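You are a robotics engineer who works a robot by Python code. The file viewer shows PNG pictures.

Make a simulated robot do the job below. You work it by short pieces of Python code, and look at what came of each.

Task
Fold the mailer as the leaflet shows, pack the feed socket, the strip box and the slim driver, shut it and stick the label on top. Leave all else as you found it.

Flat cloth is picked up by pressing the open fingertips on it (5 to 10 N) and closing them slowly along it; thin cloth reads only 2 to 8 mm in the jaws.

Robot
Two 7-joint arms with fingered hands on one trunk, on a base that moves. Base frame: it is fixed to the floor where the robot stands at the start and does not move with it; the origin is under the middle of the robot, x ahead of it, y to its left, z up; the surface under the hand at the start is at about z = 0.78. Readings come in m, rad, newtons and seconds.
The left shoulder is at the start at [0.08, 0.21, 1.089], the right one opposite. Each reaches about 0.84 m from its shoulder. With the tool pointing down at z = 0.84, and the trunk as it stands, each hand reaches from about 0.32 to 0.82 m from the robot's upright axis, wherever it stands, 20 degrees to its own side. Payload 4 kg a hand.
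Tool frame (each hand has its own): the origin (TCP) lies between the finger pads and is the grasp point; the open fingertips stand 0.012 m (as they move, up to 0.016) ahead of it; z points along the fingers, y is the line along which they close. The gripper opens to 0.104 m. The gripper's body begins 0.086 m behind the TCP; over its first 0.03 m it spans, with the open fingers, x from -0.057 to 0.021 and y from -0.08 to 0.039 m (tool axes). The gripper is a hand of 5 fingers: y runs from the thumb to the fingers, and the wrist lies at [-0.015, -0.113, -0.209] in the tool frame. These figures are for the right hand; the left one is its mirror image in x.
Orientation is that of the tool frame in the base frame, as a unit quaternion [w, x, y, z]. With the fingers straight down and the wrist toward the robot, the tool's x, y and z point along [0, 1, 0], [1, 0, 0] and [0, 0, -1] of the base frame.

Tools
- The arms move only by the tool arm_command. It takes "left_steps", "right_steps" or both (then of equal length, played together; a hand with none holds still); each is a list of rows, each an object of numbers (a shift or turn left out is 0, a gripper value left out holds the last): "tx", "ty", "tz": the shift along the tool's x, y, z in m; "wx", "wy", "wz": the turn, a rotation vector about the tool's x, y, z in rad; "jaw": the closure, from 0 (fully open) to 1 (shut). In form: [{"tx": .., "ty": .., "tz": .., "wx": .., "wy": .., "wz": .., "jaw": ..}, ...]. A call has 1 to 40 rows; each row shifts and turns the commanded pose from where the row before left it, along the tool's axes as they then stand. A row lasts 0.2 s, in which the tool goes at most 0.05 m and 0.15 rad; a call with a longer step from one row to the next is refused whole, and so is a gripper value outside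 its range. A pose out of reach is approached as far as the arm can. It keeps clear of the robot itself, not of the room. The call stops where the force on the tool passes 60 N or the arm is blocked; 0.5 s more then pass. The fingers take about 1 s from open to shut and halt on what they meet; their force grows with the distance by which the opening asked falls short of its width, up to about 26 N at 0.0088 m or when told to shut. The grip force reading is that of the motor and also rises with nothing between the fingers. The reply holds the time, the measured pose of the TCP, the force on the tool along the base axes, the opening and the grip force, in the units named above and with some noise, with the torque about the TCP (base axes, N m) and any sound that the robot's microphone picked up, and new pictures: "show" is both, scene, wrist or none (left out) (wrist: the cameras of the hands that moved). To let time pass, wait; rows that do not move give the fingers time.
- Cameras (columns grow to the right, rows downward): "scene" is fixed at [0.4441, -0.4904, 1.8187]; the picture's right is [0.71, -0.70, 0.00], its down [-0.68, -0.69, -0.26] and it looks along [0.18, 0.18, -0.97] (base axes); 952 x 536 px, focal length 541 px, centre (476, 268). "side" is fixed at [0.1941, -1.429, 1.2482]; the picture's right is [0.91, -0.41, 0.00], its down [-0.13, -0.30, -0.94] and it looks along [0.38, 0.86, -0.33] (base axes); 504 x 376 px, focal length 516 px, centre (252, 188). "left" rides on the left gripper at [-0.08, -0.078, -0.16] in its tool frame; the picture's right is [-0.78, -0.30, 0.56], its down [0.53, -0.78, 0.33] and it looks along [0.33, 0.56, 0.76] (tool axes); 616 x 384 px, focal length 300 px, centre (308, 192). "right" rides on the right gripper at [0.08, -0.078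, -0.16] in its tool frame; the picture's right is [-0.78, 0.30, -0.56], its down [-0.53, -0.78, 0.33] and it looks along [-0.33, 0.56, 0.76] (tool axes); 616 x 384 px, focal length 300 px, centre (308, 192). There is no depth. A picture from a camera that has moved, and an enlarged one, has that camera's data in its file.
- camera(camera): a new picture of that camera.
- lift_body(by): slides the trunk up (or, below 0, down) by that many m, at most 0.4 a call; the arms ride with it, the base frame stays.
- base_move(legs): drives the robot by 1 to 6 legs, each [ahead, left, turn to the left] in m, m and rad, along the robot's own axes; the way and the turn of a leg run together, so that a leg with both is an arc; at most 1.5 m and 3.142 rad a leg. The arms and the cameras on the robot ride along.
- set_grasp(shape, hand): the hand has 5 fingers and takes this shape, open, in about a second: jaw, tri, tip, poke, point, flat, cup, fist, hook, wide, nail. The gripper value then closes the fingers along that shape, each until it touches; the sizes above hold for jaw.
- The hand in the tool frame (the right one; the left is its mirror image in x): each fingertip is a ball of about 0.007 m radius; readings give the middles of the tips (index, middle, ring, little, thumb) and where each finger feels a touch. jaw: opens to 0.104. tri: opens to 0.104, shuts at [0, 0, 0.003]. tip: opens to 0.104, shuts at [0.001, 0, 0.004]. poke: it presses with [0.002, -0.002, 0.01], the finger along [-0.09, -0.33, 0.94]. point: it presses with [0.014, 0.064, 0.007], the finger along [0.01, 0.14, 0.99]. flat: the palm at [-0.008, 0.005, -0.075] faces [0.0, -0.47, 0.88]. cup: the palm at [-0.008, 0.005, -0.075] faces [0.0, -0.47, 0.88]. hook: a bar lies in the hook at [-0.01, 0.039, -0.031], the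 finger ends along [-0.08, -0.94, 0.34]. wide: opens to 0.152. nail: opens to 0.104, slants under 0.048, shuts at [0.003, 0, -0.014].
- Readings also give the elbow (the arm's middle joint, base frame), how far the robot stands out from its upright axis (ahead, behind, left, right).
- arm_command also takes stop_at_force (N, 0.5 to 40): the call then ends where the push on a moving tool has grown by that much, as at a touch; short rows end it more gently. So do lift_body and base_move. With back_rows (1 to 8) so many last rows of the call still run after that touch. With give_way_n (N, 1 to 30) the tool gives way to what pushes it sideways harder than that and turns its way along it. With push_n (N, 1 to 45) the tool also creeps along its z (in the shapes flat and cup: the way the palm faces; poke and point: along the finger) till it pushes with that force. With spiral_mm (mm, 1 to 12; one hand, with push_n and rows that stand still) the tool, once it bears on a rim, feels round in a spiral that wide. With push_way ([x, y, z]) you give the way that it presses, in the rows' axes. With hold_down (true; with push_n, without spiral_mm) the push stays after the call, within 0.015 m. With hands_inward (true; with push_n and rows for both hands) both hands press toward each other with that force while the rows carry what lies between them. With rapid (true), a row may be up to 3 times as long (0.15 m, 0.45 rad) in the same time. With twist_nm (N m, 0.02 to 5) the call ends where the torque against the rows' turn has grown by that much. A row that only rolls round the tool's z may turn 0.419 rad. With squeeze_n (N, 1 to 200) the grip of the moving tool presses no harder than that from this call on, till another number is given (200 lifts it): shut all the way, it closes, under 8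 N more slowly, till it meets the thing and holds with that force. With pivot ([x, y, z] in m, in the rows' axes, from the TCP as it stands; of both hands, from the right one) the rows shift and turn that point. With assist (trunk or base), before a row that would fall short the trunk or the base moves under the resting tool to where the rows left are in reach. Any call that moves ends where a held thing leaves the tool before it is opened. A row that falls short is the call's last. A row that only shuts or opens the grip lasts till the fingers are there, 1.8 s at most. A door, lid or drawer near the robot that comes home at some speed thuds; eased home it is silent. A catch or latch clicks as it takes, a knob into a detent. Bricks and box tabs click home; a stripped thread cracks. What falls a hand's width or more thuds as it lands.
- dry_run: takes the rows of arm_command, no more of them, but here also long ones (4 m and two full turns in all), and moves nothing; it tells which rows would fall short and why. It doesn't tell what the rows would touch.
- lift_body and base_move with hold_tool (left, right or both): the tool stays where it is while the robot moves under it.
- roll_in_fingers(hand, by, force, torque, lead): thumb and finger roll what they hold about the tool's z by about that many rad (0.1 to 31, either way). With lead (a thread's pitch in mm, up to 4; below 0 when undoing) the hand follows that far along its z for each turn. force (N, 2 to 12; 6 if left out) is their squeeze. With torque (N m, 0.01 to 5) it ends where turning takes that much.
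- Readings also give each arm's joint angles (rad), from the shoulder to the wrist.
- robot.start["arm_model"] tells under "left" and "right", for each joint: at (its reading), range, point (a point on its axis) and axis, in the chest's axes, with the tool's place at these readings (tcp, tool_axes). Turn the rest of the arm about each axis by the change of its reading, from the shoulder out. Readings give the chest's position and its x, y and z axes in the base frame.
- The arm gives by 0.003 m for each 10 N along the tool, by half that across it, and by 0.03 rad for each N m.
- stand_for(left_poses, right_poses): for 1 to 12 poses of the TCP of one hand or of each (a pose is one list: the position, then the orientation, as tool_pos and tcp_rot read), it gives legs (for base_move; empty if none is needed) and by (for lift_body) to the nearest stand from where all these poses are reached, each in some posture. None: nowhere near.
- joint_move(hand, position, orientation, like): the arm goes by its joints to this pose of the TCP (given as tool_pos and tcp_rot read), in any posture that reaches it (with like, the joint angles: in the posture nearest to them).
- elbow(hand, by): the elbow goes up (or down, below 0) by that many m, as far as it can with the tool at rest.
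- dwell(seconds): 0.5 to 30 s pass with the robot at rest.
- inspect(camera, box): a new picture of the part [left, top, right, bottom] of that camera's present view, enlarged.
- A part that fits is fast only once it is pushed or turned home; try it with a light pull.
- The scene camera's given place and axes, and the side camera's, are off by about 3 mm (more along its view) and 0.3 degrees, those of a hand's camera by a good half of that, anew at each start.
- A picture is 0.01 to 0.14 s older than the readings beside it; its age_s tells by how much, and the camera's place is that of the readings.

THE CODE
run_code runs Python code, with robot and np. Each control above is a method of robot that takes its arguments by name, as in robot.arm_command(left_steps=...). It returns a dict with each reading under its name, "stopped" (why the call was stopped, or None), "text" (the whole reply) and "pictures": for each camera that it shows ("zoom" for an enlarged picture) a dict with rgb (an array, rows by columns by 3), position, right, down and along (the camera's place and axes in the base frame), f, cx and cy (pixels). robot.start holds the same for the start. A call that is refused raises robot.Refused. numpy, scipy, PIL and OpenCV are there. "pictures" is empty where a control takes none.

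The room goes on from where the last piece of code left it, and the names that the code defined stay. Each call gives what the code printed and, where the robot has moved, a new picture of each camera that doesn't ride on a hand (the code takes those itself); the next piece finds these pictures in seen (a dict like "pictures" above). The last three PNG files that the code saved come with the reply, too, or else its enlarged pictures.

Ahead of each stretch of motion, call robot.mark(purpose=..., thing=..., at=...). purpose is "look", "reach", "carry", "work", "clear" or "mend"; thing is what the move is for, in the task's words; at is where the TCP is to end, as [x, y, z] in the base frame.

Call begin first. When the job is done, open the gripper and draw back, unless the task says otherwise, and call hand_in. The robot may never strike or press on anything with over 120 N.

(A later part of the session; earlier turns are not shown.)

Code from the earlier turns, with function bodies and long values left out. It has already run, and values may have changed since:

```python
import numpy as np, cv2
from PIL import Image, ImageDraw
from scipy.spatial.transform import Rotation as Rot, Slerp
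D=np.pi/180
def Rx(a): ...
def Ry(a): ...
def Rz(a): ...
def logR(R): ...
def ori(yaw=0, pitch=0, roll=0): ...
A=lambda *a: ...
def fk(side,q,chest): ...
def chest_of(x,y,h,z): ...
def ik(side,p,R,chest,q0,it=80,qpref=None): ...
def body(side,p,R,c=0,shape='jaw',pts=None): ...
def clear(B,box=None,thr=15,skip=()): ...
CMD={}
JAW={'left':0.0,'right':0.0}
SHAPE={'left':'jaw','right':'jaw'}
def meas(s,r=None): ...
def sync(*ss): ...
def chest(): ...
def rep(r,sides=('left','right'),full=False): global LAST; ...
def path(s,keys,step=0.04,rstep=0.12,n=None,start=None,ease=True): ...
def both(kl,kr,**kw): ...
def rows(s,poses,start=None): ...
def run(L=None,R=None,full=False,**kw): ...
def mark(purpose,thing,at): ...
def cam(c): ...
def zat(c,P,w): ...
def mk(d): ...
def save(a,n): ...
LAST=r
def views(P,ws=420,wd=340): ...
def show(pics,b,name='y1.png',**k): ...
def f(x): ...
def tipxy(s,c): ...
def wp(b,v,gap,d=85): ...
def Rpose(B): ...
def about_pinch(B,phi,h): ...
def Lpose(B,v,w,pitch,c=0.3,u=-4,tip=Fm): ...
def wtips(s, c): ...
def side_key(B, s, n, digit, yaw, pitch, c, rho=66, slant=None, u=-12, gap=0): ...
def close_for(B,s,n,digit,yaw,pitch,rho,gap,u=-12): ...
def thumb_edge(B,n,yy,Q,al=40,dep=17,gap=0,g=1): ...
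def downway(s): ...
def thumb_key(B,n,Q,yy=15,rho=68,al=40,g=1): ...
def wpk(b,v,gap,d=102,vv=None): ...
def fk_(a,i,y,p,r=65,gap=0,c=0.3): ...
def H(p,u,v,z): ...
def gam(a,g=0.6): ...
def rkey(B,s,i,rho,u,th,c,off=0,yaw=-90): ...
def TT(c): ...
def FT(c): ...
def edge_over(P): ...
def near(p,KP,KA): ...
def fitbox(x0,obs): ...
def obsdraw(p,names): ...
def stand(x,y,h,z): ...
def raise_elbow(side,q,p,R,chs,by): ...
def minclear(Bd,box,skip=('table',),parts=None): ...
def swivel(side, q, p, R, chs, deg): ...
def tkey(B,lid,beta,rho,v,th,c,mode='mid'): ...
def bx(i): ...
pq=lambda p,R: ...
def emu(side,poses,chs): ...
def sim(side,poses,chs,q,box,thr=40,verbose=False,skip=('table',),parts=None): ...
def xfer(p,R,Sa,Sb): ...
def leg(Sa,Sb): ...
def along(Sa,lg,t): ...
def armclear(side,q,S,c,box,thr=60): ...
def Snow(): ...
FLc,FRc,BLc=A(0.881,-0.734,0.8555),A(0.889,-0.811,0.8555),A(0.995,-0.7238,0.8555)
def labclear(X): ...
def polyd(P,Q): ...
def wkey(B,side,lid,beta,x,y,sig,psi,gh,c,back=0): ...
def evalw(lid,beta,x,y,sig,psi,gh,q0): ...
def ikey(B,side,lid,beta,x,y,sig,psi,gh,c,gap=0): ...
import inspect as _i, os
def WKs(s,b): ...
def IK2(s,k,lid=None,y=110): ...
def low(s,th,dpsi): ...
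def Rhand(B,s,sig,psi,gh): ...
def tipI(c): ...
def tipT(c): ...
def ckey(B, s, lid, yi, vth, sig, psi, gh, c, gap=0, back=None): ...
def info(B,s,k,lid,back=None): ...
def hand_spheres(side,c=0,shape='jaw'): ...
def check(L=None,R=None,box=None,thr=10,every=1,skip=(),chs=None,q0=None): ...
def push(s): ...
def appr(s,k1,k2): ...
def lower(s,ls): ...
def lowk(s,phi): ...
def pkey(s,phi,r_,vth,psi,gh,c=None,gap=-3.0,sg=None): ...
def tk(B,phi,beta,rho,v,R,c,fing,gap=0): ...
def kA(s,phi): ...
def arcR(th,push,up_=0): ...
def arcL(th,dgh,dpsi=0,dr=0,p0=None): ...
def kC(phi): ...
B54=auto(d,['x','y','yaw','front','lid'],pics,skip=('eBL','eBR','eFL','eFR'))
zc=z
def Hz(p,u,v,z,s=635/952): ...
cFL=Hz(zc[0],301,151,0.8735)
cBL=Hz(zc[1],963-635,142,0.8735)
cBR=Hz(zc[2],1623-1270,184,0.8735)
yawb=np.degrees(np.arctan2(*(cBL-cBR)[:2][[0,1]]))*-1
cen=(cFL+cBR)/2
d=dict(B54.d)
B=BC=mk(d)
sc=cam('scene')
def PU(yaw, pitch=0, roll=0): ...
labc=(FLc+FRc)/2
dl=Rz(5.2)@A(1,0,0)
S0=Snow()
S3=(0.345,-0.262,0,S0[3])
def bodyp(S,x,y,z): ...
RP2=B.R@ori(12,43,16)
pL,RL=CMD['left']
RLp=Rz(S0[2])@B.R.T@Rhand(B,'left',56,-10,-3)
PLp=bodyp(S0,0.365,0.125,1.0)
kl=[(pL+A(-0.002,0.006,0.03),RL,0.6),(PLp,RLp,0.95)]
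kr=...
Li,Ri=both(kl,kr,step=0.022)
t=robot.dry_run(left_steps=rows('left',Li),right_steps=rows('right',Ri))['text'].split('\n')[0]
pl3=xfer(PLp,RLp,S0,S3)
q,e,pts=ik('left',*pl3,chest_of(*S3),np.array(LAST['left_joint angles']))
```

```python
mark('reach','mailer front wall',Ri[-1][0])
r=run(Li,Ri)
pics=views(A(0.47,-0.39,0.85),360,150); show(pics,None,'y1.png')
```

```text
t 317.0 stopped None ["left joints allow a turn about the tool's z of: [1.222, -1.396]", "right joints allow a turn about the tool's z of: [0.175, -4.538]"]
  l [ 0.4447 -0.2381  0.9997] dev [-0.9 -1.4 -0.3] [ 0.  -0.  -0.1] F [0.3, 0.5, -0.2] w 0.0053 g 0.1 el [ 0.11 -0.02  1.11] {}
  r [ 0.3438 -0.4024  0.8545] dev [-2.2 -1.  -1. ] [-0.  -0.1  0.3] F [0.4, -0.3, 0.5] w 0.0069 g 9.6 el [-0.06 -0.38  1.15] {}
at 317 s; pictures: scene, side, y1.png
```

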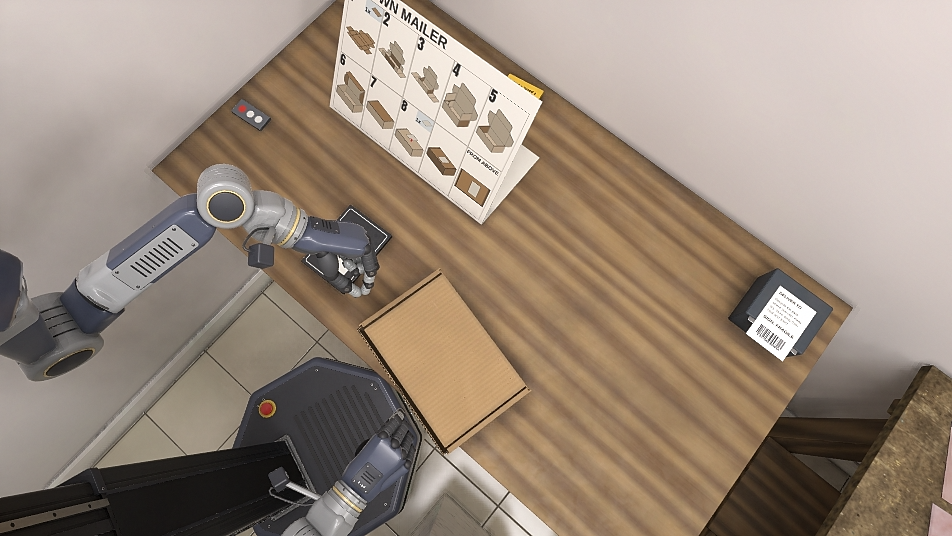

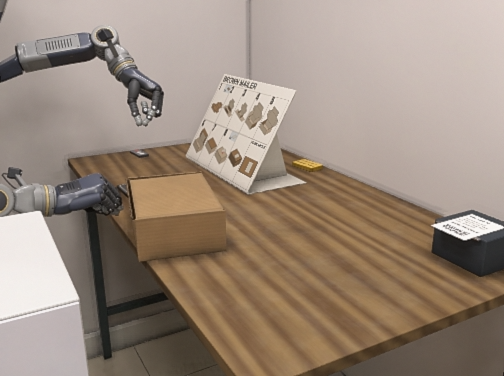

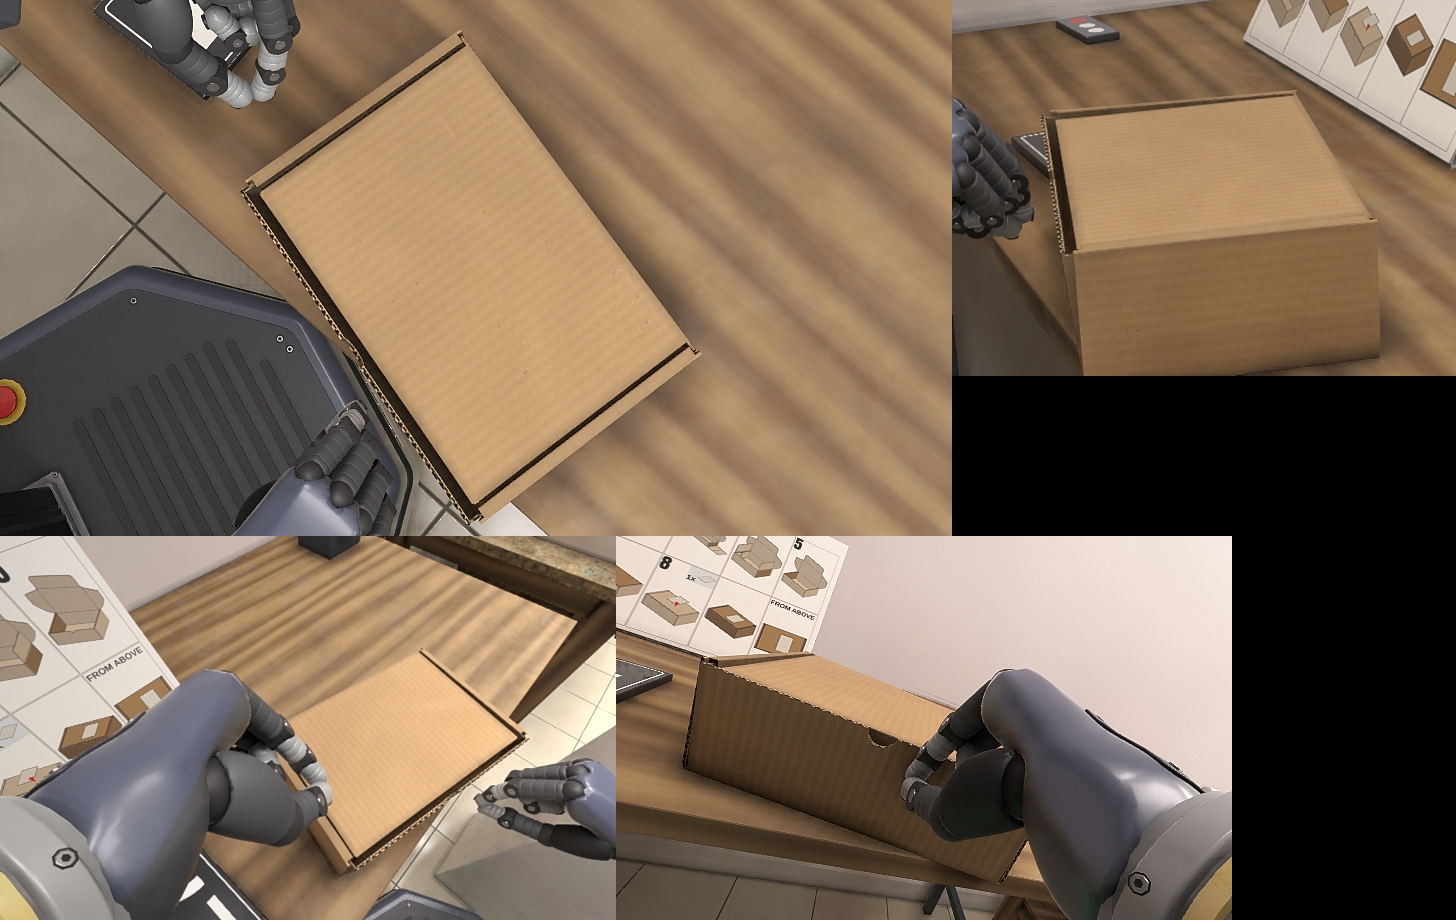

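```python
Rj=path('right',[(B.W(-108,-32,73),RP2,0.97),(B.W(-52,-34,73),RP2,0.97)],step=0.012)
# way to the palm-up pose, in the body frame
Ppre3=labc-dl*0.115+A(0,0.07,0.10); Rpre3=PU(0,12)
Ppre,Rpre=xfer(Ppre3,Rpre3,S3,S0); print(Ppre.round(3))
Rs=Slerp([0,1],Rot.from_matrix([RP2,Rpre])); print('turn',np.linalg.norm(logR(RP2.T@Rpre))/D,(logR(RP2.T@Rpre)/D).round(0))
e=Rj[-1]
kk=[(e[0]+B.R@A(-0.022,-0.008,0.03),Rs(0.03).as_matrix(),0.9),(A(0.395,-0.50,0.955),Rs(0.22).as_matrix(),0.7),(A(0.39,-0.64,0.975),Rs(0.6).as_matrix(),0.4),(Ppre,Rpre,0.2)]
Rk=path('right',kk,step=0.04,rstep=0.14,start=e)
bnew=mk(dict(B.d,x=B.d['x']+0.055,y=B.d['y']-0.006,yaw=-2))
q=sim('right',Rj+Rk,chest(),np.array(LAST['right_joint angles']),None,verbose=True,thr=70)
check(None,Rk[1:],bnew,25,q0={'left':np.array(LAST['left_joint angles']),'right':np.array(LAST['right_joint angles'])})
print(robot.dry_run(right_steps=rows('right',Rj+Rk))['text'].split('\n')[0],len(Rj),len(Rk))
```

```text
[ 0.362 -0.81   0.956]
turn 175.01096761437395 [-35.  55. 162.]
0 [ 0.45 -0.58 -0.21  1.22  2.3  -0.84 -2.47] el [-0.09 -0.14 -0.24] wr [ 0.11 -0.16 -0.47]
1 [ 0.48 -0.56 -0.24  1.21  2.28 -0.83 -2.46] el [-0.08 -0.13 -0.24] wr [ 0.12 -0.16 -0.47]
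2 [ 0.51 -0.54 -0.26  1.21  2.25 -0.81 -2.44] el [-0.07 -0.13 -0.25] wr [ 0.13 -0.16 -0.47]
3 [ 0.55 -0.52 -0.29  1.2   2.23 -0.8  -2.42] el [-0.07 -0.13 -0.25] wr [ 0.14 -0.16 -0.47]
4 [ 0.58 -0.5  -0.32  1.19  2.21 -0.79 -2.41] el [-0.06 -0.13 -0.25] wr [ 0.15 -0.16 -0.47]
5 [ 0.61 -0.48 -0.35  1.18  2.2  -0.77 -2.39] el [-0.05 -0.13 -0.26] wr [ 0.16 -0.16 -0.47]
6 [ 0.64 -0.46 -0.37  1.17  2.18 -0.77 -2.38] el [-0.05 -0.13 -0.26] wr [ 0.17 -0.16 -0.47]
7 [ 0.6  -0.54 -0.3   1.28  2.15 -0.78 -2.29] el [-0.07 -0.12 -0.25] wr [ 0.15 -0.16 -0.45]
8 [ 0.59 -0.59 -0.27  1.36  2.14 -0.76 -2.21] el [-0.08 -0.11 -0.24] wr [ 0.14 -0.16 -0.43]
9 [ 0.58 -0.61 -0.26  1.42  2.15 -0.74 -2.1 ] el [-0.08 -0.11 -0.23] wr [ 0.14 -0.17 -0.42]
10 [ 0.57 -0.63 -0.23  1.48  2.15 -0.71 -1.97] el [-0.09 -0.11 -0.23] wr [ 0.15 -0.18 -0.41]
11 [ 0.55 -0.63 -0.2   1.53  2.15 -0.67 -1.83] el [-0.09 -0.11 -0.23] wr [ 0.15 -0.19 -0.4 ]
12 [ 0.53 -0.63 -0.17  1.57  2.16 -0.63 -1.68] el [-0.09 -0.12 -0.23] wr [ 0.15 -0.2  -0.39]
13 [ 0.52 -0.62 -0.14  1.59  2.17 -0.59 -1.55] el [-0.09 -0.12 -0.23] wr [ 0.15 -0.21 -0.38]
14 [ 0.51 -0.62 -0.12  1.6   2.18 -0.55 -1.43] el [-0.09 -0.12 -0.23] wr [ 0.16 -0.21 -0.38]
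15 [ 0.49 -0.61 -0.1   1.62  2.19 -0.5  -1.29] el [-0.09 -0.12 -0.23] wr [ 0.16 -0.22 -0.38]
16 [ 0.46 -0.6  -0.08  1.64  2.2  -0.43 -1.15] el [-0.09 -0.13 -0.24] wr [ 0.16 -0.23 -0.37]
17 [ 0.42 -0.59 -0.05  1.66  2.2  -0.36 -0.99] el [-0.09 -0.14 -0.24] wr [ 0.16 -0.23 -0.36]
18 [ 0.34 -0.59 -0.01  1.68  2.19 -0.27 -0.82] el [-0.09 -0.15 -0.24] wr [ 0.17 -0.24 -0.36]
19 [ 0.22 -0.58  0.06  1.7   2.19 -0.17 -0.62] el [-0.1  -0.17 -0.24] wr [ 0.17 -0.25 -0.35]
20 [ 0.04 -0.57  0.15  1.72  2.21 -0.04 -0.42] el [-0.1  -0.2  -0.24] wr [ 0.18 -0.25 -0.34]
21 [-0.2  -0.59  0.28  1.74  2.29  0.09 -0.26] el [-0.1  -0.24 -0.24] wr [ 0.18 -0.26 -0.34]
22 [-0.4  -0.61  0.39  1.75  2.43  0.19 -0.16] el [-0.1  -0.28 -0.24] wr [ 0.19 -0.28 -0.33]
23 [-0.57 -0.64  0.5   1.76  2.58  0.27 -0.08] el [-0.09 -0.31 -0.23] wr [ 0.19 -0.29 -0.32]
24 [-0.75 -0.7   0.6   1.76  2.67  0.34  0.08] el [-0.08 -0.34 -0.22] wr [ 0.2  -0.3  -0.31]
25 [-0.97 -0.82  0.67  1.76  2.68  0.41  0.39] el [-0.06 -0.39 -0.19] wr [ 0.21 -0.32 -0.31]
26 [-1.16 -0.95  0.7   1.75  2.69  0.46  0.71] el [-0.03 -0.44 -0.16] wr [ 0.21 -0.34 -0.3 ]
27 [-1.29 -1.06  0.7   1.74  2.72  0.46  0.96] el [-0.01 -0.46 -0.13] wr [ 0.22 -0.35 -0.3 ]
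28 [-1.38 -1.15  0.69  1.71  2.76  0.42  1.16] el [ 0.01 -0.48 -0.11] wr [ 0.22 -0.37 -0.29]
29 [-1.4  -1.15  0.7   1.68  2.85  0.36  1.23] el [ 0.02 -0.48 -0.11] wr [ 0.23 -0.38 -0.29]
30 [-1.45 -1.15  0.7   1.65  2.86  0.3   1.36] el [ 0.03 -0.49 -0.11] wr [ 0.24 -0.38 -0.3 ]
31 [-1.49 -1.15  0.69  1.63  2.86  0.24  1.51] el [ 0.04 -0.49 -0.11] wr [ 0.24 -0.38 -0.3 ]
32 [-1.52 -1.15  0.68  1.6   2.86  0.18  1.65] el [ 0.05 -0.49 -0.11] wr [ 0.24 -0.38 -0.31]
  n 33 err 0.1092 margin 0.0 (29, 2) q [-1.52 -1.15  0.68  1.6   2.86  0.18  1.65] el [-0.01 -0.75  1.28] [('wrist-cab', (37, 19)), ('palm-cab', (43, 32)), ('fing-cab', (53, 32)), ('curl-cab', (60, 32)), ('fore-cab', (61, 16))]
n 25 hands (190, 'idx', 'idx', 0) margin (np.float64(0.0), 'r', 2, 20) q {'l': [-0.51, -0.26, 0.65, 1.93, 0.83, -1.26, -0.12], 'r': [-1.52, -1.15, 0.67, 1.61, 2.86, 0.18, 1.68]}
{'r IK': '-114@24[21-24]'}
right hand would fall short: row 31, 32, 33 (row 31: joint 2, 5 at its end (1 is at the shoulder); short by 0.015 m and 0.105 rad; another posture of the arm reaches the last pose; with assist the robot looks for a place from which the rows are in reach) 7 26
at 317 s; pictures: scene, side
```

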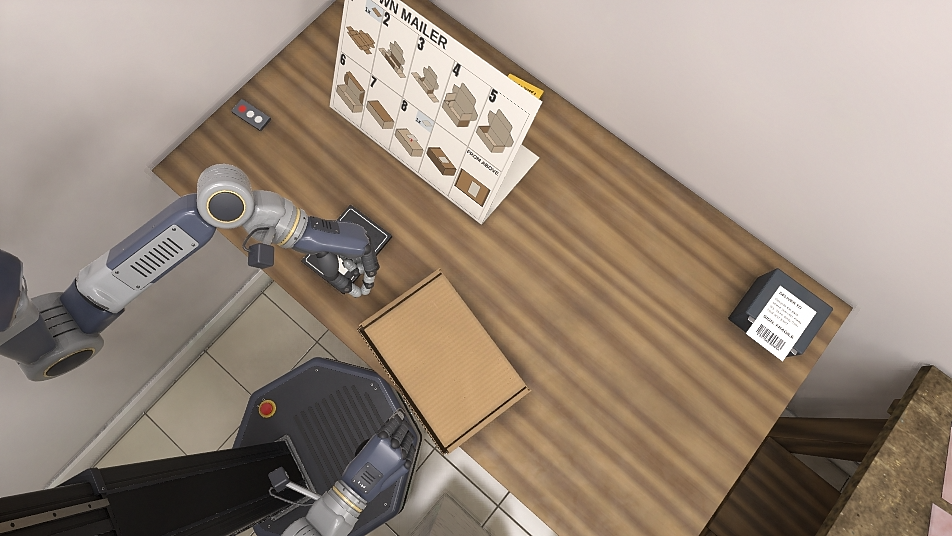

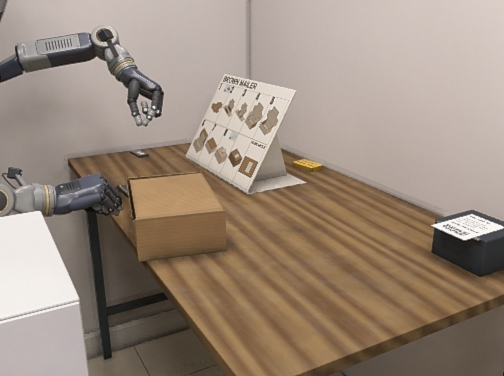

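```python
mark('carry','mailer',Rj[-1][0])
r=run(None,Rj)
pics=views(A(0.52,-0.39,0.85),380,170); show(pics,None,'y1.png')
e=(*CMD['right'],JAW['right']); q0=np.array(LAST['right_joint angles'])
for name,off,mids in[('a',(-0.085,0.10,0.09),[(0.47,-0.54,0.965,0.15),(0.50,-0.68,0.975,0.55)]),('b',(-0.07,0.12,0.09),[(0.48,-0.52,0.96,0.12),(0.52,-0.66,0.97,0.5)]),('c',(-0.09,0.07,0.08),[(0.47,-0.53,0.96,0.1),(0.51,-0.68,0.96,0.45)])]:
    Ppre3=labc+A(*off); Rpre3=PU(0,10); Ppre,Rpre=xfer(Ppre3,Rpre3,S3,S0); Rs=Slerp([0,1],Rot.from_matrix([RP2,Rpre]))
    kk=[(e[0]+B.R@A(-0.02,-0.012,0.045),Rs(0.02).as_matrix(),0.9)]+[(A(*m[:3]),Rs(m[3]).as_matrix(),j) for m,j in zip(mids,(0.7,0.4))]+[(Ppre,Rpre,0.2)]
    Rk=path('right',kk,step=0.04,rstep=0.145); print(name,Ppre.round(3))
    q=sim('right',Rk,chest(),q0,bnew,thr=70)
    print('   ',robot.dry_run(right_steps=rows('right',Rk))['text'].split('\n')[0][:150],len(Rk))
```

```text
t 318.8 stopped None ["right joints allow a turn about the tool's z of: [0.175, -2.618]"]
  l [ 0.4449 -0.2382  0.9997] dev [-0.7 -1.5 -0.3] [ 0.  -0.  -0.1] F [0.0, -0.6, 0.1] w 0.0061 g 0.1 el [ 0.11 -0.03  1.11] {}
  r [ 0.4101 -0.4142  0.8563] dev [-1.9 -1.2  0.8] [-0.  -0.1  0.3] F [-0.4, 0.5, 0.7] w 0.0069 g 9.9 el [-0.02 -0.4   1.13] {}
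a [ 0.401 -0.778  0.946]
  n 27 err 0.0002 margin 0.57 (0, 5) q [ 0.5  -0.06  0.27  1.56  0.61 -1.01  2.18] el [ 0.06 -0.46  1.09] [('fing-front', (17, 0)), ('fing-tuck', (25, 0)), ('fing-lid', (26, 0)), ('thumb-front', (28, 0)), ('wrist-cab', (36, 7)), ('curl-front', (38, 0)), ('thumb-tuck', (38, 0))]
    right hand would fall short: row 27 (row 27: joint 2, 5 at its end (1 is at the shoulder); short by 0.011 m and 0.087 rad; another posture of the arm  27
b [ 0.42  -0.762  0.946]
  n 27 err 0.0002 margin 0.57 (0, 5) q [ 0.56 -0.06  0.12  1.57  0.56 -0.96  2.27] el [ 0.06 -0.46  1.09] [('fing-front', (17, 0)), ('fing-lid', (26, 0)), ('fing-tuck', (26, 0)), ('thumb-front', (29, 0)), ('curl-front', (38, 0)), ('thumb-tuck', (39, 0)), ('thumb-lid', (40, 0))]
    right hand would fall short: row 27 (row 27: joint 2, 5 at its end (1 is at the shoulder); short by 0.01 m and 0.087 rad; another posture of the arm r 27
c [ 0.389 -0.806  0.936]
  n 28 err 0.0002 margin 0.57 (0, 5) q [ 0.39  0.01  0.49  1.47  0.64 -1.05  2.06] el [ 0.08 -0.47  1.09] [('fing-front', (17, 0)), ('fing-tuck', (25, 0)), ('fing-lid', (26, 0)), ('thumb-front', (28, 0)), ('wrist-cab', (33, 7)), ('fore-cab', (33, 10)), ('curl-front', (38, 0))]
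    every row is in reach 28
at 319 s; pictures: scene, side, y1.png
```

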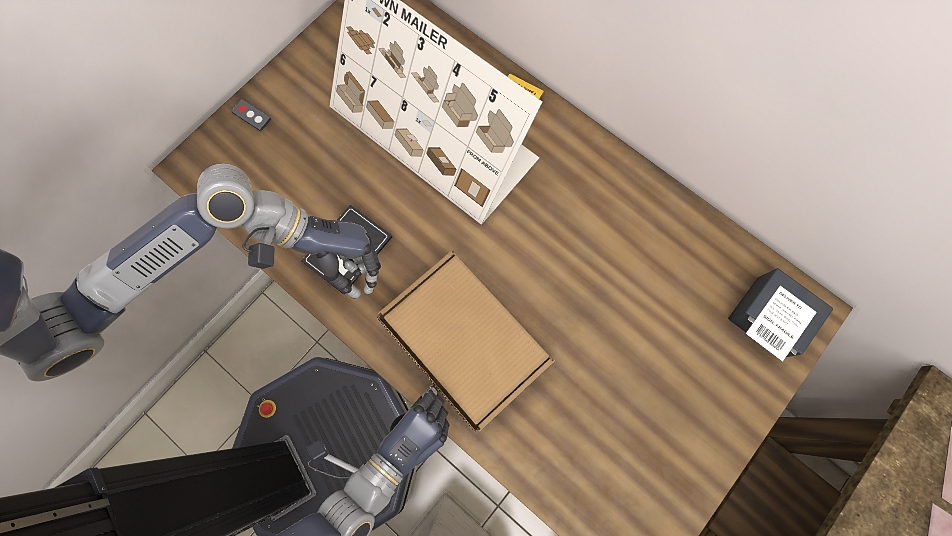

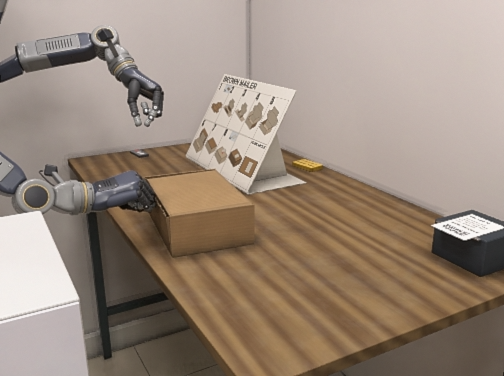

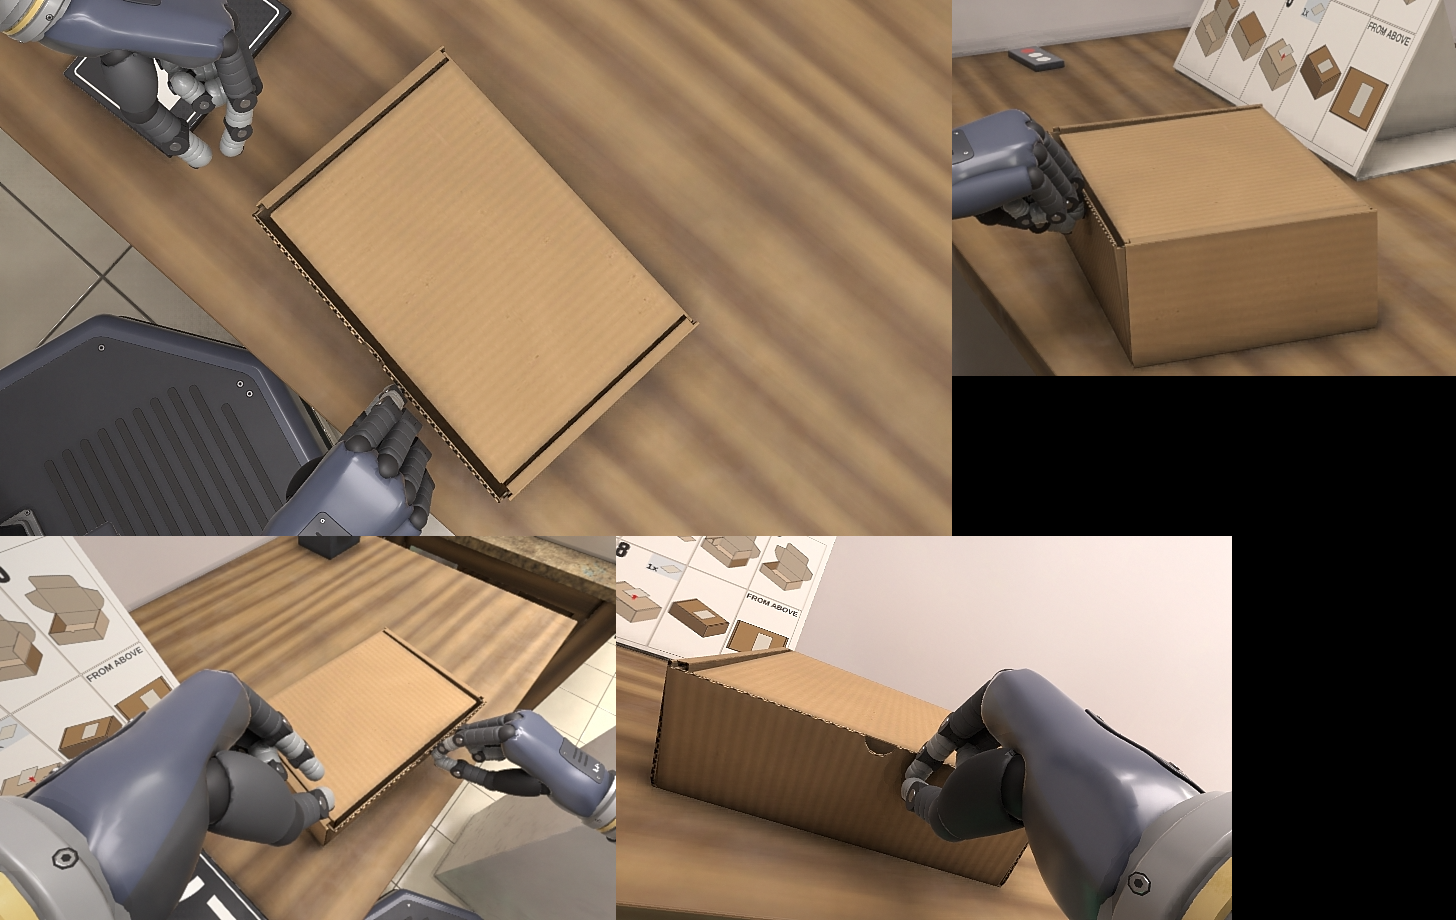

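```python
def boxpose(show_=True):
    out=[]
    return out
zc=[zat('scene',A(0.43,-0.255,0.873),90),zat('scene',A(0.605,-0.26,0.873),90),zat('scene',A(0.60,-0.525,0.873),90),zat('scene',A(0.43,-0.525,0.873),90)]
sm=[np.asarray(Image.fromarray(gam(p['rgb'],0.8).astype(np.uint8)).resize((714,402))) for p in zc]
save(np.vstack([np.hstack(sm[:2]),np.hstack(sm[2:])]),'y1.png')
Pg3=labc+dl*0.007; Rg3=PU(5.2,0)
for name,off,mids in[('c',(-0.09,0.07,0.08),[(0.47,-0.53,0.96,0.1),(0.51,-0.68,0.96,0.45)]),('d',(-0.075,0.05,0.07),[(0.49,-0.52,0.965,0.08),(0.55,-0.68,0.965,0.42)]),('e',(-0.06,0.05,0.07),[(0.50,-0.51,0.965,0.08),(0.57,-0.67,0.965,0.45)])]:
    Ppre3=labc+A(*off); Rpre3=PU(2,8); Ppre,Rpre=xfer(Ppre3,Rpre3,S3,S0); Rs=Slerp([0,1],Rot.from_matrix([RP2,Rpre]))
    kk=[(e[0]+B.R@A(-0.02,-0.012,0.045),Rs(0.02).as_matrix(),0.9)]+[(A(*m[:3]),Rs(m[3]).as_matrix(),j) for m,j in zip(mids,(0.7,0.4))]+[(Ppre,Rpre,0.2)]
    Rk=path('right',kk,step=0.045,rstep=0.145); print(name,Ppre.round(3),len(Rk))
    ext=[(*xfer(Pg3,Rg3,S3,S0),0.2),(*xfer(Pg3+A(-0.1,0.03,0.08),Rg3,S3,S0),0.2),(A(0.47,-0.6,0.97),PU(-5,10),0.2),(A(0.47,-0.41,0.95),PU(-1,20),0.2),(A(0.475,-0.41,0.905),PU(-1,22),0.2)]
    q=sim('right',Rk,chest(),q0,bnew,thr=70); q=sim('right',path('right',ext,start=Rk[-1]),chest(),q,None,thr=70)
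    print('   ',robot.dry_run(right_steps=rows('right',Rk+ext))['text'].split('\n')[0][:250])
```

```text
c [ 0.389 -0.806  0.936] 27
  n 27 err 0.0002 margin 0.57 (0, 5) q [ 0.35  0.02  0.56  1.45  0.7  -1.06  1.97] el [ 0.08 -0.48  1.09] [('fing-front', (20, 0)), ('fing-lid', (28, 0)), ('fing-tuck', (28, 0)), ('thumb-front', (30, 0)), ('wrist-cab', (33, 7)), ('fore-cab', (33, 9)), ('thumb-tuck', (40, 0))]
  n 23 err 0.0002 margin 0.05 (16, 7) q [ 1.29 -0.77 -1.03  1.57 -0.41 -0.71  2.61] el [ 0.06 -0.28  1.18] [('wrist-cab', (-8, 5)), ('fore-cab', (-6, 5)), ('cam-cab', (14, 6)), ('palm-cab', (30, 7)), ('thumb-cab', (57, 8)), ('fing-cab', (69, 8))]
    every row is in reach
d [ 0.398 -0.829  0.926] 28
  n 28 err 0.0002 margin 0.57 (0, 5) q [ 0.45  0.11  0.52  1.33  0.68 -1.06  1.91] el [ 0.11 -0.49  1.09] [('fing-front', (19, 0)), ('fing-tuck', (27, 0)), ('fing-lid', (28, 0)), ('thumb-front', (30, 0)), ('thumb-tuck', (40, 0)), ('wrist-cab', (40, 27)), ('curl-front', (41, 0))]
  n 23 err 0.0002 margin 0.06 (16, 7) q [ 1.29 -0.77 -1.03  1.57 -0.41 -0.71  2.62] el [ 0.06 -0.28  1.18] [('wrist-cab', (-8, 4)), ('fore-cab', (-5, 4)), ('cam-cab', (16, 5)), ('palm-cab', (27, 7)), ('thumb-cab', (54, 7)), ('fing-cab', (69, 7))]
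    every row is in reach
e [ 0.413 -0.832  0.926] 28
  n 28 err 0.0002 margin 0.57 (0, 5) q [ 0.47  0.15  0.47  1.29  0.67 -1.04  1.93] el [ 0.11 -0.5   1.09] [('fing-front', (19, 0)), ('fing-lid', (28, 0)), ('fing-tuck', (28, 0)), ('thumb-front', (30, 0)), ('thumb-tuck', (40, 0)), ('curl-front', (41, 0)), ('thumb-lid', (41, 0))]
  n 22 err 0.0002 margin 0.09 (15, 7) q [ 1.29 -0.77 -1.03  1.57 -0.41 -0.72  2.62] el [ 0.06 -0.28  1.18] [('wrist-cab', (-8, 4)), ('fore-cab', (-6, 4)), ('cam-cab', (14, 5)), ('palm-cab', (30, 6)), ('thumb-cab', (56, 7)), ('fing-cab', (69, 7))]
    every row is in reach
at 319 s; pictures: scene, side, y1.png
```

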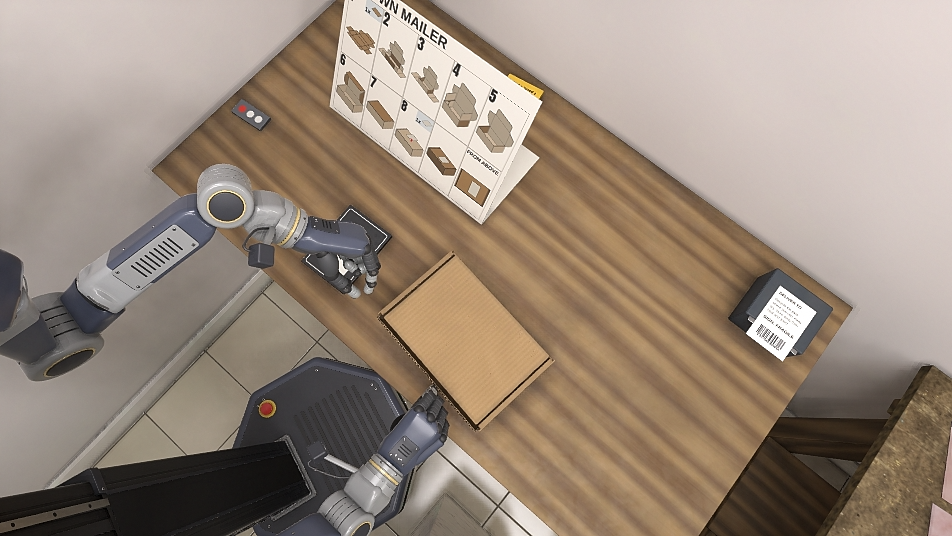

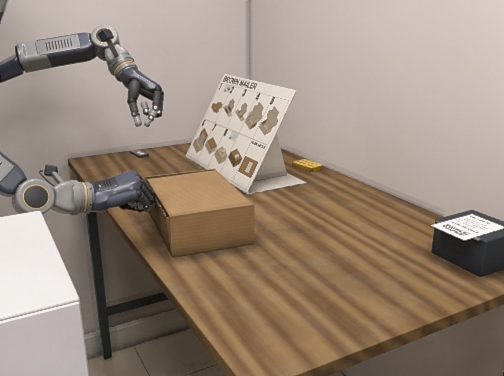

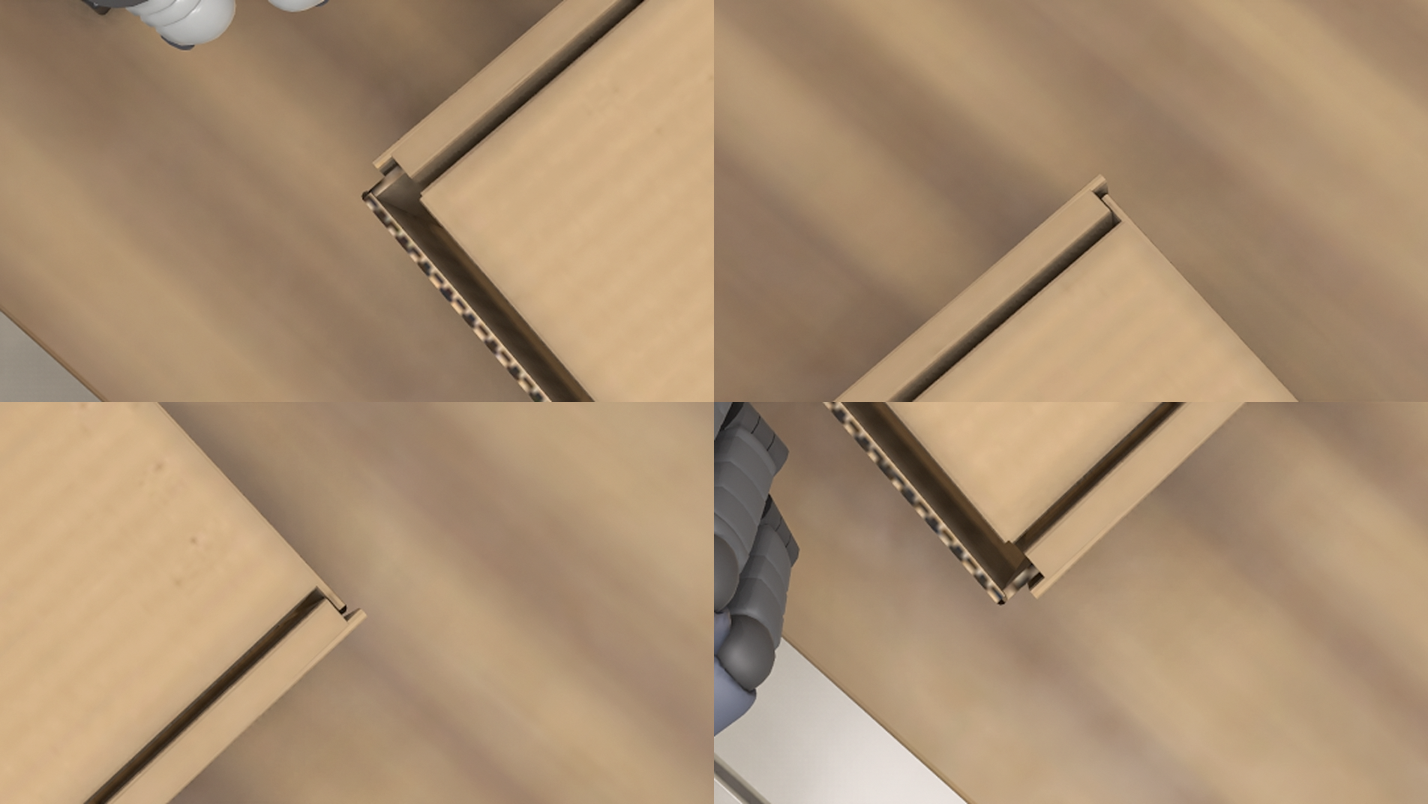

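```python
s_=714/952
def Hq(i,u,v,z=0.8735): return H(zc[i],(u-714*(i%2))/s_,(v-402*(i//2))/s_,z)
W4=np.array([Hq(0,373,162),Hq(1,1101,175),Hq(2,367,616),Hq(3,1037,598)]); L4=np.array([Hq(0,420,195),Hq(1,1123,220),Hq(2,317,586),Hq(3,1011,544)])
def pose4(Q):
    a=(Q[1]-Q[0])+(Q[2]-Q[3]); b=(Q[0]-Q[3])+(Q[1]-Q[2]); yw=np.degrees(np.arctan2(a[1]-b[0],a[0]+b[1])); return Q.mean(0).round(4),round(yw,2),round(np.linalg.norm(a)*500,1),round(np.linalg.norm(b)*500,1)
print('walls',pose4(W4),'lid',pose4(L4))
cen,yawb=pose4(W4)[:2]
B=BD=mk(dict(B.d,x=cen[0],y=cen[1],yaw=yawb,front=87,back=92,lid=88))
off=(-0.078,0.05,0.075); mids=[(0.49,-0.52,0.97,0.08),(0.55,-0.68,0.97,0.42)]
Ppre3=labc+A(*off); Rpre3=PU(2,8); Ppre,Rpre=xfer(Ppre3,Rpre3,S3,S0); Rs=Slerp([0,1],Rot.from_matrix([RP2,Rpre]))
kk=[(e[0]+A(-0.022,-0.010,0.045),Rs(0.02).as_matrix(),0.9)]+[(A(*m[:3]),Rs(m[3]).as_matrix(),j) for m,j in zip(mids,(0.7,0.35))]+[(Ppre,Rpre,0.0)]
Rk=path('right',kk,step=0.045,rstep=0.145)
check(None,Rk,B,35,skip=('table',))
t=robot.dry_run(right_steps=rows('right',Rk+ext))['text'].split('\n')[0]; print(t)
if t.startswith('every'):
    mark('reach','label',Rk[-1][0])
    r=run(None,Rk,full=True)
    if not r['stopped']:
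        r=rep(robot.set_grasp(shape='jaw',hand='right'),('right',),True); SHAPE['right']='jaw'; JAW['right']=0.0
```

```text
walls (array([ 0.52  , -0.3881,  0.8735]), np.float64(-2.87), np.float64(175.5), np.float64(268.8)) lid (array([ 0.5198, -0.3882,  0.8735]), np.float64(-2.78), np.float64(168.9), np.float64(244.8))
n 28 hands (184, 'idx', 'idx', 0) margin (np.float64(0.57), 'r', 2, 1) q {'l': [-0.51, -0.26, 0.65, 1.93, 0.83, -1.26, -0.12], 'r': [0.42, 0.11, 0.55, 1.35, 0.68, -1.08, 1.91]}
{'r thumb-front': '27@0[0-0]', 'r idx-front': '16@0[0-0]', 'r thumb-lid': '34@0[0-0]', 'r idx-lid': '21@0[0-0]', 'r thumb-tuck': '33@0[0-0]', 'r idx-tuck': '21@0[0-0]'}
every row is in reach
t 325.5 stopped None ["right joints allow a turn about the tool's z of: [1.745, -1.745]"]
  l [ 0.445  -0.238   0.9989] dev [-0.6 -1.3 -1.1] [ 0.  -0.  -0.1] F [0.3, 0.0, -0.1] w 0.0061 g 0.0 el [ 0.11 -0.03  1.11] {}
    q [-0.504, -0.271, 0.641, 1.939, 0.834, -1.246, -0.119] tips [[-0.0014, 0.011, 0.0043], [0.0085, -0.0039, -0.0454], [0.0252, -0.0073, -0.0548], [0.0356, -0.0083, -0.062], [0.0, -0.01, 0.0039]] T [0.0, -0.04, -0.03]
  r [ 0.3956 -0.8275  0.9302] dev [ 0.2  0.6 -0.3] [ 0.1 -0.   0.2] F [-0.8, 0.0, -0.1] w 0.0983 g 0.0 el [ 0.11 -0.49  1.09] {}
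    q [0.305, 0.11, 0.686, 1.361, 0.675, -1.093, 1.895] tips [[0.0001, 0.0541, 0.0039], [-0.0083, -0.0046, -0.0482], [-0.0241, -0.007, -0.056], [-0.0351, -0.0081, -0.0621], [-0.0008, -0.06, 0.0023]] T [-0.01, -0.01, 0.03]
t 326.4 stopped None 
  r [ 0.3956 -0.8274  0.9301] dev [ 0.2  0.7 -0.4] [ 0.1 -0.  -0.1] F [0.0, 0.5, -0.3] w 0.1001 g 0.0 el [ 0.11 -0.49  1.09] {}
    q [0.305, 0.108, 0.686, 1.361, 0.675, -1.093, 1.895] tips [[0.0067, 0.0541, 0.0045], [-0.0102, 0.0518, 0.0042], [-0.0271, 0.0525, 0.0016], [-0.0438, 0.0473, -0.0156], [-0.0008, -0.06, 0.0023]] T [0.01, -0.01, 0.0]
at 326 s; pictures: scene, side
```

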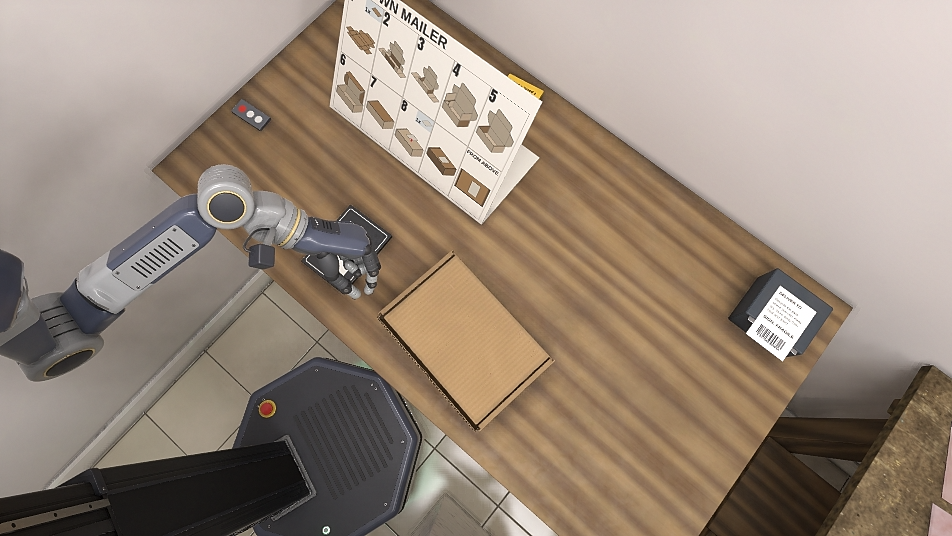

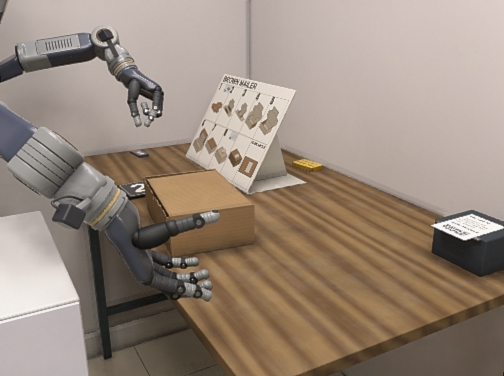

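```python
S0=Snow(); print(S0)
for S3 in[(0.33,-0.262,0,S0[3]),(0.325,-0.262,4,S0[3])]:
    lg=leg(S0,S3); worst={}
    for t_ in np.linspace(0,1,11):
        St=along(S0,lg,t_)
        for s in('left','right'):
            p,R=xfer(*meas(s),S0,St); pts=fk(s,LAST[s+'_joint angles'],chest_of(*St))[2]
            for k,v in clear(body(s,p,R,JAW[s],SHAPE[s],pts),B,75).items():
                if v<worst.get(s[0]+' '+k,(999,))[0]: worst[s[0]+' '+k]=(v,round(t_,1))
    print(S3,np.round(lg,3),sorted(worst.items(),key=lambda x:x[1])[:9])
    print('  R at',xfer(*meas('right'),S0,S3)[0].round(3))
    g=[(*xfer(Pg3+dl*0.004,Rg3,S3,S0),0.0)]; q=sim('right',path('right',g),chest(),np.array(LAST['right_joint angles']),None)
    print('  ',robot.dry_run(right_steps=rows('right',g))['text'].split('\n')[0][:250])
show([cam('right'),cam('left')],None,'y1.png')
```

```text
(0.0611, -0.268, np.float64(-14.2666490987575), np.float64(1.3898))
(0.33, -0.262, 0, np.float64(1.3898)) [0.267 0.039 0.249] [('r wrist-cab', (42, np.float64(0.0))), ('r palm-cab', (58, np.float64(0.0))), ('r cam-cab', (64, np.float64(0.0))), ('l curl-leaf', (69, np.float64(1.0))), ('l curl-leafback', (70, np.float64(1.0))), ('l idx-leafback', (74, np.float64(1.0))), ('l palm-leaf', (75, np.float64(1.0)))]
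  R at [ 0.792 -0.722  0.93 ]
  n 4 err 0.0001 margin 0.26 (3, 4) q [ 0.7   0.66  0.73  0.3   0.72 -0.8   1.2 ] el [ 0.2  -0.62  1.14] [('wrist-cab', (11, 3)), ('fore-cab', (13, 3)), ('cam-cab', (27, 1))]
   every row is in reach
(0.325, -0.262, 4, np.float64(1.3898)) [0.263 0.03  0.319] [('r wrist-cab', (42, np.float64(0.0))), ('r palm-cab', (58, np.float64(0.0))), ('r cam-cab', (64, np.float64(0.0)))]
  R at [ 0.818 -0.688  0.93 ]
  n 4 err 0.0001 margin 0.28 (3, 4) q [ 0.78  0.65  0.76  0.31  0.69 -0.83  1.2 ] el [ 0.19 -0.63  1.14] [('wrist-cab', (-21, 3)), ('fore-cab', (-19, 3)), ('cam-cab', (20, 1))]
   every row is in reach
at 326 s; pictures: scene, side, y1.png
```

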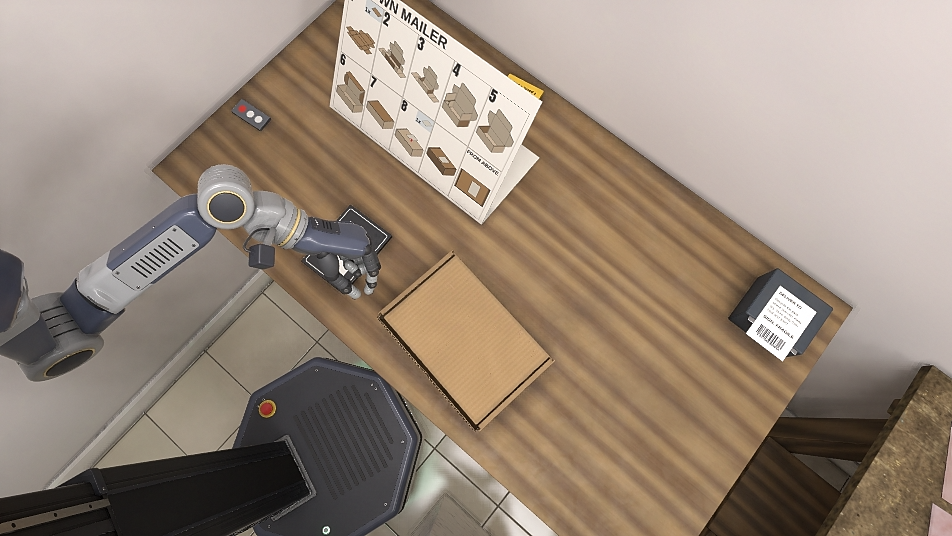

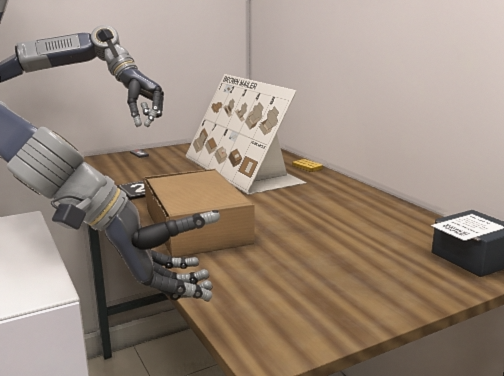

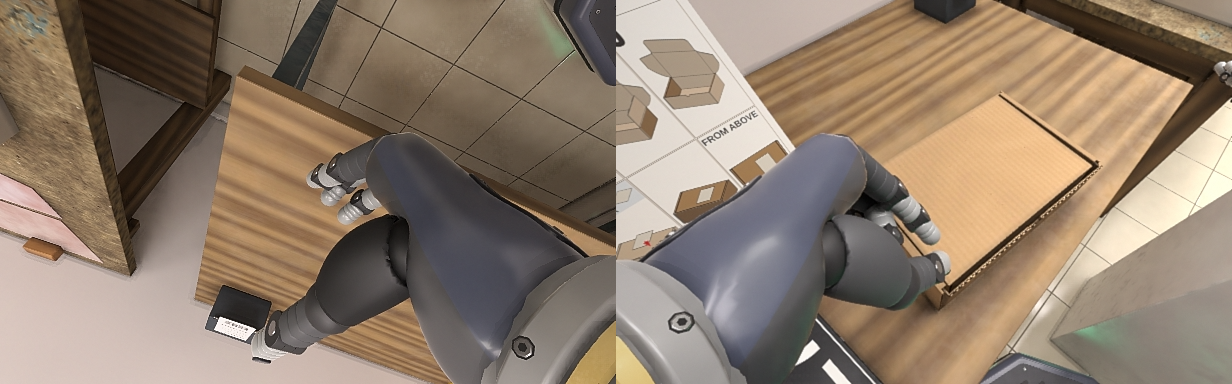

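```python
S3=(0.335,-0.266,0,S0[3]); lg=leg(S0,S3)
mark('reach','label',xfer(*meas('right'),S0,S3)[0])
r=robot.base_move(legs=[lg]); rep(r); sync(); print(Snow())
z=[zat('scene',labc+dl*0.04,170),zat('side',labc+dl*0.03,110),cam('right'),zat('right',labc+dl*0.03,240)]
show(z,None,'y1.png')
```

```text
t 329.1 stopped None 
  l [ 0.6964 -0.1386  0.9987] dev [250.8  98.1  -1.3] [ 0.   0.  14.5] F [-0.8, -0.1, -0.4] w 0.0061 g 0.0 el [ 0.32 -0.02  1.11] {}
  r [ 0.7969 -0.7226  0.9304] dev [ 4.015e+02  1.055e+02 -1.000e-01] [ 0.1 -0.2 14.7] F [-0.7, -0.2, -0.6] w 0.1026 g 0.0 el [ 0.43 -0.47  1.09] {}
(0.3299, -0.2641, np.float64(0.5729577951308232), np.float64(1.3902))
at 329 s; pictures: scene, side, y1.png
```

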